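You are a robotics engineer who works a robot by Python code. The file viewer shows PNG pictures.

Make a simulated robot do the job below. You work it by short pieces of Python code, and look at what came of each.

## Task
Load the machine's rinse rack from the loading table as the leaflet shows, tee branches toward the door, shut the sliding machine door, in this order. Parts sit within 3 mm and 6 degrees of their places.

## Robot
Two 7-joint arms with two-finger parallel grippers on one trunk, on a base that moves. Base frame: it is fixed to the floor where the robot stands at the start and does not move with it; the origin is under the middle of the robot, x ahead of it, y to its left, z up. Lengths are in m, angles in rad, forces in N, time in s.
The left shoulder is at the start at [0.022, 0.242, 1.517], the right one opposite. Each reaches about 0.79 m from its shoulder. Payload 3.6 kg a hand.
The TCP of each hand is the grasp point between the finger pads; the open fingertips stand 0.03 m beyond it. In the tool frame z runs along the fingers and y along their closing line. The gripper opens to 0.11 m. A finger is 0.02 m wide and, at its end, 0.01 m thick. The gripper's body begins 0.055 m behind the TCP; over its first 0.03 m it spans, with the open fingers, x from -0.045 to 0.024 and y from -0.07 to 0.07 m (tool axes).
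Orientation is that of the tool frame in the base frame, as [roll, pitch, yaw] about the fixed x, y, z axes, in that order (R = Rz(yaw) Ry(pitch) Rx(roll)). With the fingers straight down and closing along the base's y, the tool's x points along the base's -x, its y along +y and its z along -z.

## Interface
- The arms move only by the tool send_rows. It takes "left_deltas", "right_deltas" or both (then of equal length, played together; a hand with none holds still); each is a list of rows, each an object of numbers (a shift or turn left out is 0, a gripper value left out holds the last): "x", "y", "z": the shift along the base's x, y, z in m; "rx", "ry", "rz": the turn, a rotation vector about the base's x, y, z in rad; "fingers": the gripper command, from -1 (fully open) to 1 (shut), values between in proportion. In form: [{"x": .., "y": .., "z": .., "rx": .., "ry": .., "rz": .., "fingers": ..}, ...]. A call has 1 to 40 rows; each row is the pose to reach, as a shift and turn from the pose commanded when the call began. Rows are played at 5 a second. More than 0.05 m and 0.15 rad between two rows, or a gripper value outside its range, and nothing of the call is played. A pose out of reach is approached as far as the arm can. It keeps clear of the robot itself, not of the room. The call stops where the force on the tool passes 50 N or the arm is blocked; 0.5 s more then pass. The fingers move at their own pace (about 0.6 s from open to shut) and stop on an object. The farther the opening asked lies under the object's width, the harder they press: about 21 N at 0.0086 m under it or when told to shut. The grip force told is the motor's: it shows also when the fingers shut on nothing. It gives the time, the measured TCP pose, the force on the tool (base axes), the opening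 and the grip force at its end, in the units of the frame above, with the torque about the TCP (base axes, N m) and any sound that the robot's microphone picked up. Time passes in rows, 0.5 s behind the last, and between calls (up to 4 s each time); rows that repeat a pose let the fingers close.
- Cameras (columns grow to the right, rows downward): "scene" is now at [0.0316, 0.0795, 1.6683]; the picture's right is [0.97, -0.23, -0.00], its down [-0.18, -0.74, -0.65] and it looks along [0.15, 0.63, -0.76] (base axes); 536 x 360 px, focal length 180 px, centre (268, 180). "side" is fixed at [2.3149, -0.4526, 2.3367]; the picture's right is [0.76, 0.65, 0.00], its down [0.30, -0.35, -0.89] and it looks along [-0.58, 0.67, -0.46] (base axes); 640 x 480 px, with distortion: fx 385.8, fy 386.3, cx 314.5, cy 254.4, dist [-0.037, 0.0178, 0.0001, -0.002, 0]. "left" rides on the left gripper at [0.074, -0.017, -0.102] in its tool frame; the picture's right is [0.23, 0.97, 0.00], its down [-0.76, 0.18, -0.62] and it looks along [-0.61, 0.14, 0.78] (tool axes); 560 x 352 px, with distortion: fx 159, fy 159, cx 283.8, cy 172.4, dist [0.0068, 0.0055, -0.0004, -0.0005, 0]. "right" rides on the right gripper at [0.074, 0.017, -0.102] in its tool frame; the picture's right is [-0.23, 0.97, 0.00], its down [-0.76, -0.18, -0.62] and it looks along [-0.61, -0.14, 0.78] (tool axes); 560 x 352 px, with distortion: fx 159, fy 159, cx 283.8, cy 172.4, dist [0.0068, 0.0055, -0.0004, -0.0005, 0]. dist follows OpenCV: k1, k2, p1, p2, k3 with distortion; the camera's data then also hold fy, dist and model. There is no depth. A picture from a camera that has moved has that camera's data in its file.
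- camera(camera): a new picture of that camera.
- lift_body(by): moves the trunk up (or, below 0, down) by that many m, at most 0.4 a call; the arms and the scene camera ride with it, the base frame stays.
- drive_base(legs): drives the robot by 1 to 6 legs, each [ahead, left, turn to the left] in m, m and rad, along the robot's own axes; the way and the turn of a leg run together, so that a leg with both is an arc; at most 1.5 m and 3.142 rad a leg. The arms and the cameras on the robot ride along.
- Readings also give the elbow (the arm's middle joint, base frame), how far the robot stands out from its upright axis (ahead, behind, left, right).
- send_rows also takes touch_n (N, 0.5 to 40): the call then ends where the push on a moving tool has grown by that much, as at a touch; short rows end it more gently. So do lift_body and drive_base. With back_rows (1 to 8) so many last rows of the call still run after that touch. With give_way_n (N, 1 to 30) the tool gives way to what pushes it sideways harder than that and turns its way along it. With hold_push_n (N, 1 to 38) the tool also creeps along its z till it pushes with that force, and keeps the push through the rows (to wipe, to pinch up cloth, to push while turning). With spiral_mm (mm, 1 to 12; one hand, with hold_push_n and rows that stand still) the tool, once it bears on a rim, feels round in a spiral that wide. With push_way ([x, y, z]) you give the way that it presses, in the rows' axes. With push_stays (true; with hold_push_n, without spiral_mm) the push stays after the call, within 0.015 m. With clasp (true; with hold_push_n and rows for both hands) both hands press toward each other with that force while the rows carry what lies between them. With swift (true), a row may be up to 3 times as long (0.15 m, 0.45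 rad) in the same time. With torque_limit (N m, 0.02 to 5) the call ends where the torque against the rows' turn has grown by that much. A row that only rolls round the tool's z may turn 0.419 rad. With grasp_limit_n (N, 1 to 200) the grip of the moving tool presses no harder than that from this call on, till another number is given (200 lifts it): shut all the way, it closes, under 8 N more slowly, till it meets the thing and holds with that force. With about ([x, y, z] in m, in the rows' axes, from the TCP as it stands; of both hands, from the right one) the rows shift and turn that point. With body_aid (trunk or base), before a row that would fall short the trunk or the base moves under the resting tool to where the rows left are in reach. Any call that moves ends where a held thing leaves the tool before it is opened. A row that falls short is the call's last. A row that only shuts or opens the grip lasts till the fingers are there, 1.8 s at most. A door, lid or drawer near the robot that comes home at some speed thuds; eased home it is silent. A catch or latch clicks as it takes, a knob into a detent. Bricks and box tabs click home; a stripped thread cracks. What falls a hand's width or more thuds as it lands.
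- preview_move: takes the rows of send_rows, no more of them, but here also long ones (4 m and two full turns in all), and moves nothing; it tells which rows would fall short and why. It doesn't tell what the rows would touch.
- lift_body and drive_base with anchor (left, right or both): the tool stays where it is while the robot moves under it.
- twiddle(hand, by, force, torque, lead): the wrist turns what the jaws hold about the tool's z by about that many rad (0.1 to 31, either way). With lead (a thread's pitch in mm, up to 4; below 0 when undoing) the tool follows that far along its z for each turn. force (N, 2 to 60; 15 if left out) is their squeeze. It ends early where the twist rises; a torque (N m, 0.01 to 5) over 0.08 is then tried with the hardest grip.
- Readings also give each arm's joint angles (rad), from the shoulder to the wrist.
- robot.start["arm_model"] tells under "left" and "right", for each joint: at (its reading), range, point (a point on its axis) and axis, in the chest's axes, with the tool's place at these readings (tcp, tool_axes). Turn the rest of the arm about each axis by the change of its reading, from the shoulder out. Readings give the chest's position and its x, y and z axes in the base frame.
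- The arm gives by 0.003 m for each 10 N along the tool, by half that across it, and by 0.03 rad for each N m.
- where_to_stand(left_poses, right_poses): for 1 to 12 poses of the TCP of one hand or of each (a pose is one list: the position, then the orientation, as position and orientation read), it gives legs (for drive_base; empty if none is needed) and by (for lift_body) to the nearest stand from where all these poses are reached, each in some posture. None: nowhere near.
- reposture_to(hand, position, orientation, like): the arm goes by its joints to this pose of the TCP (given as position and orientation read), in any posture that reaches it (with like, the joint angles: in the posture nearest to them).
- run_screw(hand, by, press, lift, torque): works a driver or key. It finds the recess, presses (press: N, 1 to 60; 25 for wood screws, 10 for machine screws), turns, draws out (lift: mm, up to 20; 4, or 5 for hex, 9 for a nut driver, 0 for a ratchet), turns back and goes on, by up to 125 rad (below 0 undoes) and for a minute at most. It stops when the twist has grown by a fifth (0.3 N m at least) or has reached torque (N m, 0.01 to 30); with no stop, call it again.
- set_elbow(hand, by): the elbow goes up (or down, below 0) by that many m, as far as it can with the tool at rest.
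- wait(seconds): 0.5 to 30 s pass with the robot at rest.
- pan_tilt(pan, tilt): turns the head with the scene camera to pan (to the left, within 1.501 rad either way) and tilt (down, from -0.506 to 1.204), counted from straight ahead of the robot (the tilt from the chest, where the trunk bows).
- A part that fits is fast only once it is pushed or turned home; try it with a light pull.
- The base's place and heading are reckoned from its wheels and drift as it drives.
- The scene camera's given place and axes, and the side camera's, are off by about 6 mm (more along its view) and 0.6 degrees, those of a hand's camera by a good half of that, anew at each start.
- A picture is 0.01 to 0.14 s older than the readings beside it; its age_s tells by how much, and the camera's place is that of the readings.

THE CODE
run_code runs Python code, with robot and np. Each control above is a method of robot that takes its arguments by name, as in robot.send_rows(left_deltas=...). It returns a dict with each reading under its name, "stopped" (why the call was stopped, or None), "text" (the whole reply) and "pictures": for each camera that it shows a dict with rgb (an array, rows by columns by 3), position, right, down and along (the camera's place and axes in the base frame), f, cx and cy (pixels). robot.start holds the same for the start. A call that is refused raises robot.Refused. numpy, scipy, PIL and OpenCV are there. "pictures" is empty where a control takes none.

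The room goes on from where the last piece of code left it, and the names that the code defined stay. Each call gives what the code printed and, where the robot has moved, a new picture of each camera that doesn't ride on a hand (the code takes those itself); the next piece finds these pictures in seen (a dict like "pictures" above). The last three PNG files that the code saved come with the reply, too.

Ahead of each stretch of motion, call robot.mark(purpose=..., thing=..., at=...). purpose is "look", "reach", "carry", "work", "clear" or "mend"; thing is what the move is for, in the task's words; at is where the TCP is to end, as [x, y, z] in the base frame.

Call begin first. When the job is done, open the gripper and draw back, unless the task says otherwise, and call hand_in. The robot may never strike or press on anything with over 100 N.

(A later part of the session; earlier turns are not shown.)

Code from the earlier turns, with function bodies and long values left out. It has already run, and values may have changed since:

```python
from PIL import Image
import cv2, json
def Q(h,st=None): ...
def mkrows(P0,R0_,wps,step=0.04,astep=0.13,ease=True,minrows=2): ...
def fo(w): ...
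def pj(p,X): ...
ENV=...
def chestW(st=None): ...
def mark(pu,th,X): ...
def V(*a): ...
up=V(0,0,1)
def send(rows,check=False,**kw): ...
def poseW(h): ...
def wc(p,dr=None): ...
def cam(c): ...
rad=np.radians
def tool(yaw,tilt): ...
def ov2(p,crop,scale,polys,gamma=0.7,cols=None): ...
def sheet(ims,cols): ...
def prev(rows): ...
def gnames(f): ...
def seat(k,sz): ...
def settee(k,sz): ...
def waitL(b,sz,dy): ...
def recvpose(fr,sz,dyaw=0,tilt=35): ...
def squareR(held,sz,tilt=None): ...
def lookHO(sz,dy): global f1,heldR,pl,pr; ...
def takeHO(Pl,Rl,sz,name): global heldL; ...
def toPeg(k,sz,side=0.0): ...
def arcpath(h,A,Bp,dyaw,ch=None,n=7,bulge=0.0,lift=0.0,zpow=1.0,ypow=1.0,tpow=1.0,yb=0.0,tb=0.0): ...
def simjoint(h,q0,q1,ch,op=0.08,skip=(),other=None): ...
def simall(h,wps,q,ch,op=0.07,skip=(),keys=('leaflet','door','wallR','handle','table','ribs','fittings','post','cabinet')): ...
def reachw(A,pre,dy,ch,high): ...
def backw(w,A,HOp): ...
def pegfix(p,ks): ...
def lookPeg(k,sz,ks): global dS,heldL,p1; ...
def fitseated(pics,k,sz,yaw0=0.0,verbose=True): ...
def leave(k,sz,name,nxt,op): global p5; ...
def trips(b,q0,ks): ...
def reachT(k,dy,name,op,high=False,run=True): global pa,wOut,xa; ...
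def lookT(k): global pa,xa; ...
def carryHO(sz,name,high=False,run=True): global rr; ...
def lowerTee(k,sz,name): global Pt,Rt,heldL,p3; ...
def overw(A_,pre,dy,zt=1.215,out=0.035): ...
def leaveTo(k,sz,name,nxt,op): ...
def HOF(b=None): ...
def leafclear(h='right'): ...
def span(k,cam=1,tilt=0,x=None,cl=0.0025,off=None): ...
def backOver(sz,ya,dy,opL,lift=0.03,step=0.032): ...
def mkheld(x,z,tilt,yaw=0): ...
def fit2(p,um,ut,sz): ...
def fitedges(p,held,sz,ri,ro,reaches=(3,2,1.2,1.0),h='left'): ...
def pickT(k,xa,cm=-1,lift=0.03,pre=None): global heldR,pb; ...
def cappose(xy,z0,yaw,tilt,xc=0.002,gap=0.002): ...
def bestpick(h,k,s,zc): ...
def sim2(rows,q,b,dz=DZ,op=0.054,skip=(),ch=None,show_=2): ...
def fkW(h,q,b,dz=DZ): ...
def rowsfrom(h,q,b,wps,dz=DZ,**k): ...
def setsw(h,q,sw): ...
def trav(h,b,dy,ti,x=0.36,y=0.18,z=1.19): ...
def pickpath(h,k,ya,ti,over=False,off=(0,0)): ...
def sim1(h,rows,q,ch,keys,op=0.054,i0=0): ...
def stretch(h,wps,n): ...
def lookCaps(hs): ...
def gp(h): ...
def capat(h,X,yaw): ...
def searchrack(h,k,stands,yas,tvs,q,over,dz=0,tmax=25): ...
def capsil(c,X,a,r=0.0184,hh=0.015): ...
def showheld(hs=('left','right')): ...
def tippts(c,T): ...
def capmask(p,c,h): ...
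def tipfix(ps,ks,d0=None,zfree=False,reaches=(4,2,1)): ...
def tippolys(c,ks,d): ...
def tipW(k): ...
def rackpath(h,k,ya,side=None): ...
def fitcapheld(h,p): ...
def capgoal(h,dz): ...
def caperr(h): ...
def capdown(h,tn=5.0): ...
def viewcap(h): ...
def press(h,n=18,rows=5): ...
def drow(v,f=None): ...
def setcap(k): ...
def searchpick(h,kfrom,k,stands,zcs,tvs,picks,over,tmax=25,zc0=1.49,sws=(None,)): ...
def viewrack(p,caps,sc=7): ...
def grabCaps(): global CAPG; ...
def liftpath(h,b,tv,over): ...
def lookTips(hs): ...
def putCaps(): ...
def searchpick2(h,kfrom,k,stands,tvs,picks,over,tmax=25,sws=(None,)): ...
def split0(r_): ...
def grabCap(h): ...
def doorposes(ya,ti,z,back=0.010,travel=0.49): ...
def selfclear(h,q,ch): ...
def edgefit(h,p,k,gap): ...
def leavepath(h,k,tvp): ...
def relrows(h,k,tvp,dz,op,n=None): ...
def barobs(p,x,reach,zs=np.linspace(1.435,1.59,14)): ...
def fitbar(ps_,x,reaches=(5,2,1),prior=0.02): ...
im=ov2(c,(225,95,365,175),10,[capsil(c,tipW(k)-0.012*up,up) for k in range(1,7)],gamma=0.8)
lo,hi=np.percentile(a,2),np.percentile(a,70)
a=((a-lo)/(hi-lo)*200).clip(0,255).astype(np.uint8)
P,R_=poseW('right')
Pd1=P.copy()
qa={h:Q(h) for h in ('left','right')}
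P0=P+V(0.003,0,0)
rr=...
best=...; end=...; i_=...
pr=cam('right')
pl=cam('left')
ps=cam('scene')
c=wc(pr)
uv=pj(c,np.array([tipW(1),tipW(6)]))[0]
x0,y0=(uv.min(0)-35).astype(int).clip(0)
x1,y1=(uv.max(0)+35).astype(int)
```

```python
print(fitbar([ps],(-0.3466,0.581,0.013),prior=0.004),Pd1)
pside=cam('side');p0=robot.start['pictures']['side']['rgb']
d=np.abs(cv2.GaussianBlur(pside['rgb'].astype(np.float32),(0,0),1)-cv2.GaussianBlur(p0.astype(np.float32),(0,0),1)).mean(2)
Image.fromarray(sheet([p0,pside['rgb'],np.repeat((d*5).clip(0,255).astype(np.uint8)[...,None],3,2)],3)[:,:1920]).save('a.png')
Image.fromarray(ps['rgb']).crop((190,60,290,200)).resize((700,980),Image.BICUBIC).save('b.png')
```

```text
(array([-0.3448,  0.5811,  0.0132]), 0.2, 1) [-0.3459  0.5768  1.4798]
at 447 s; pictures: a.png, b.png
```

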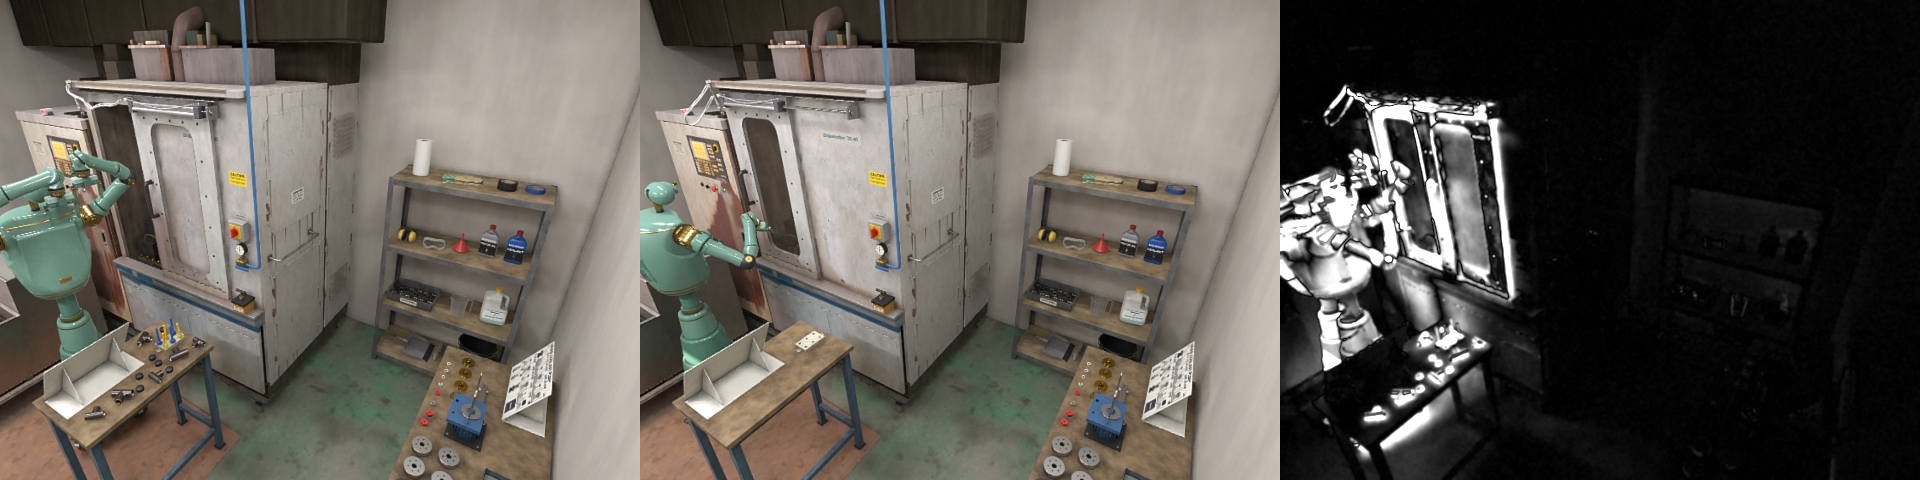

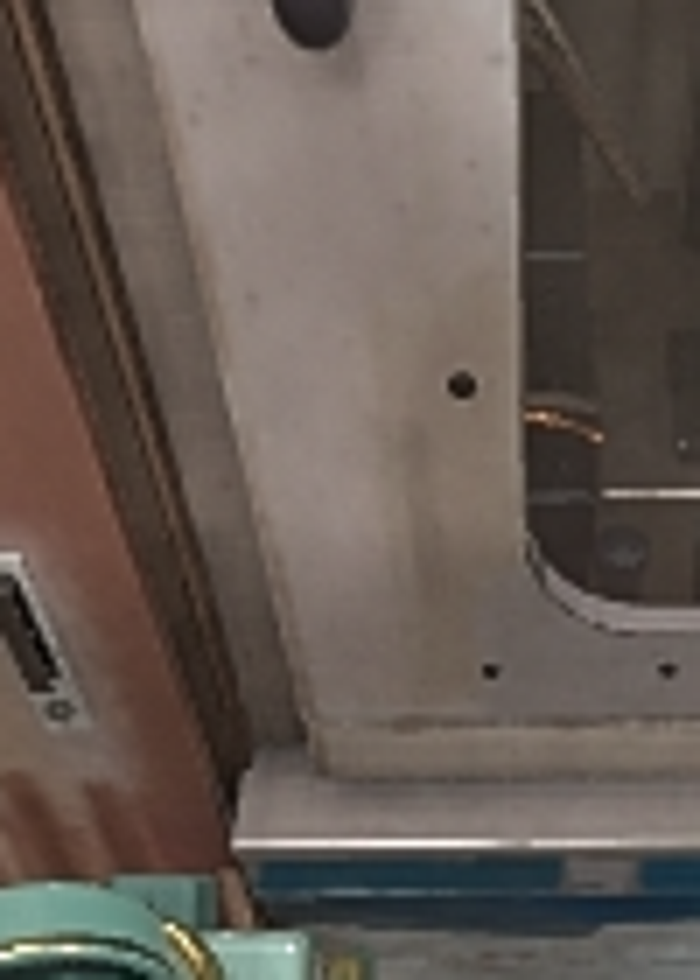

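Request:
hand_in()

```text
Handed in.
```

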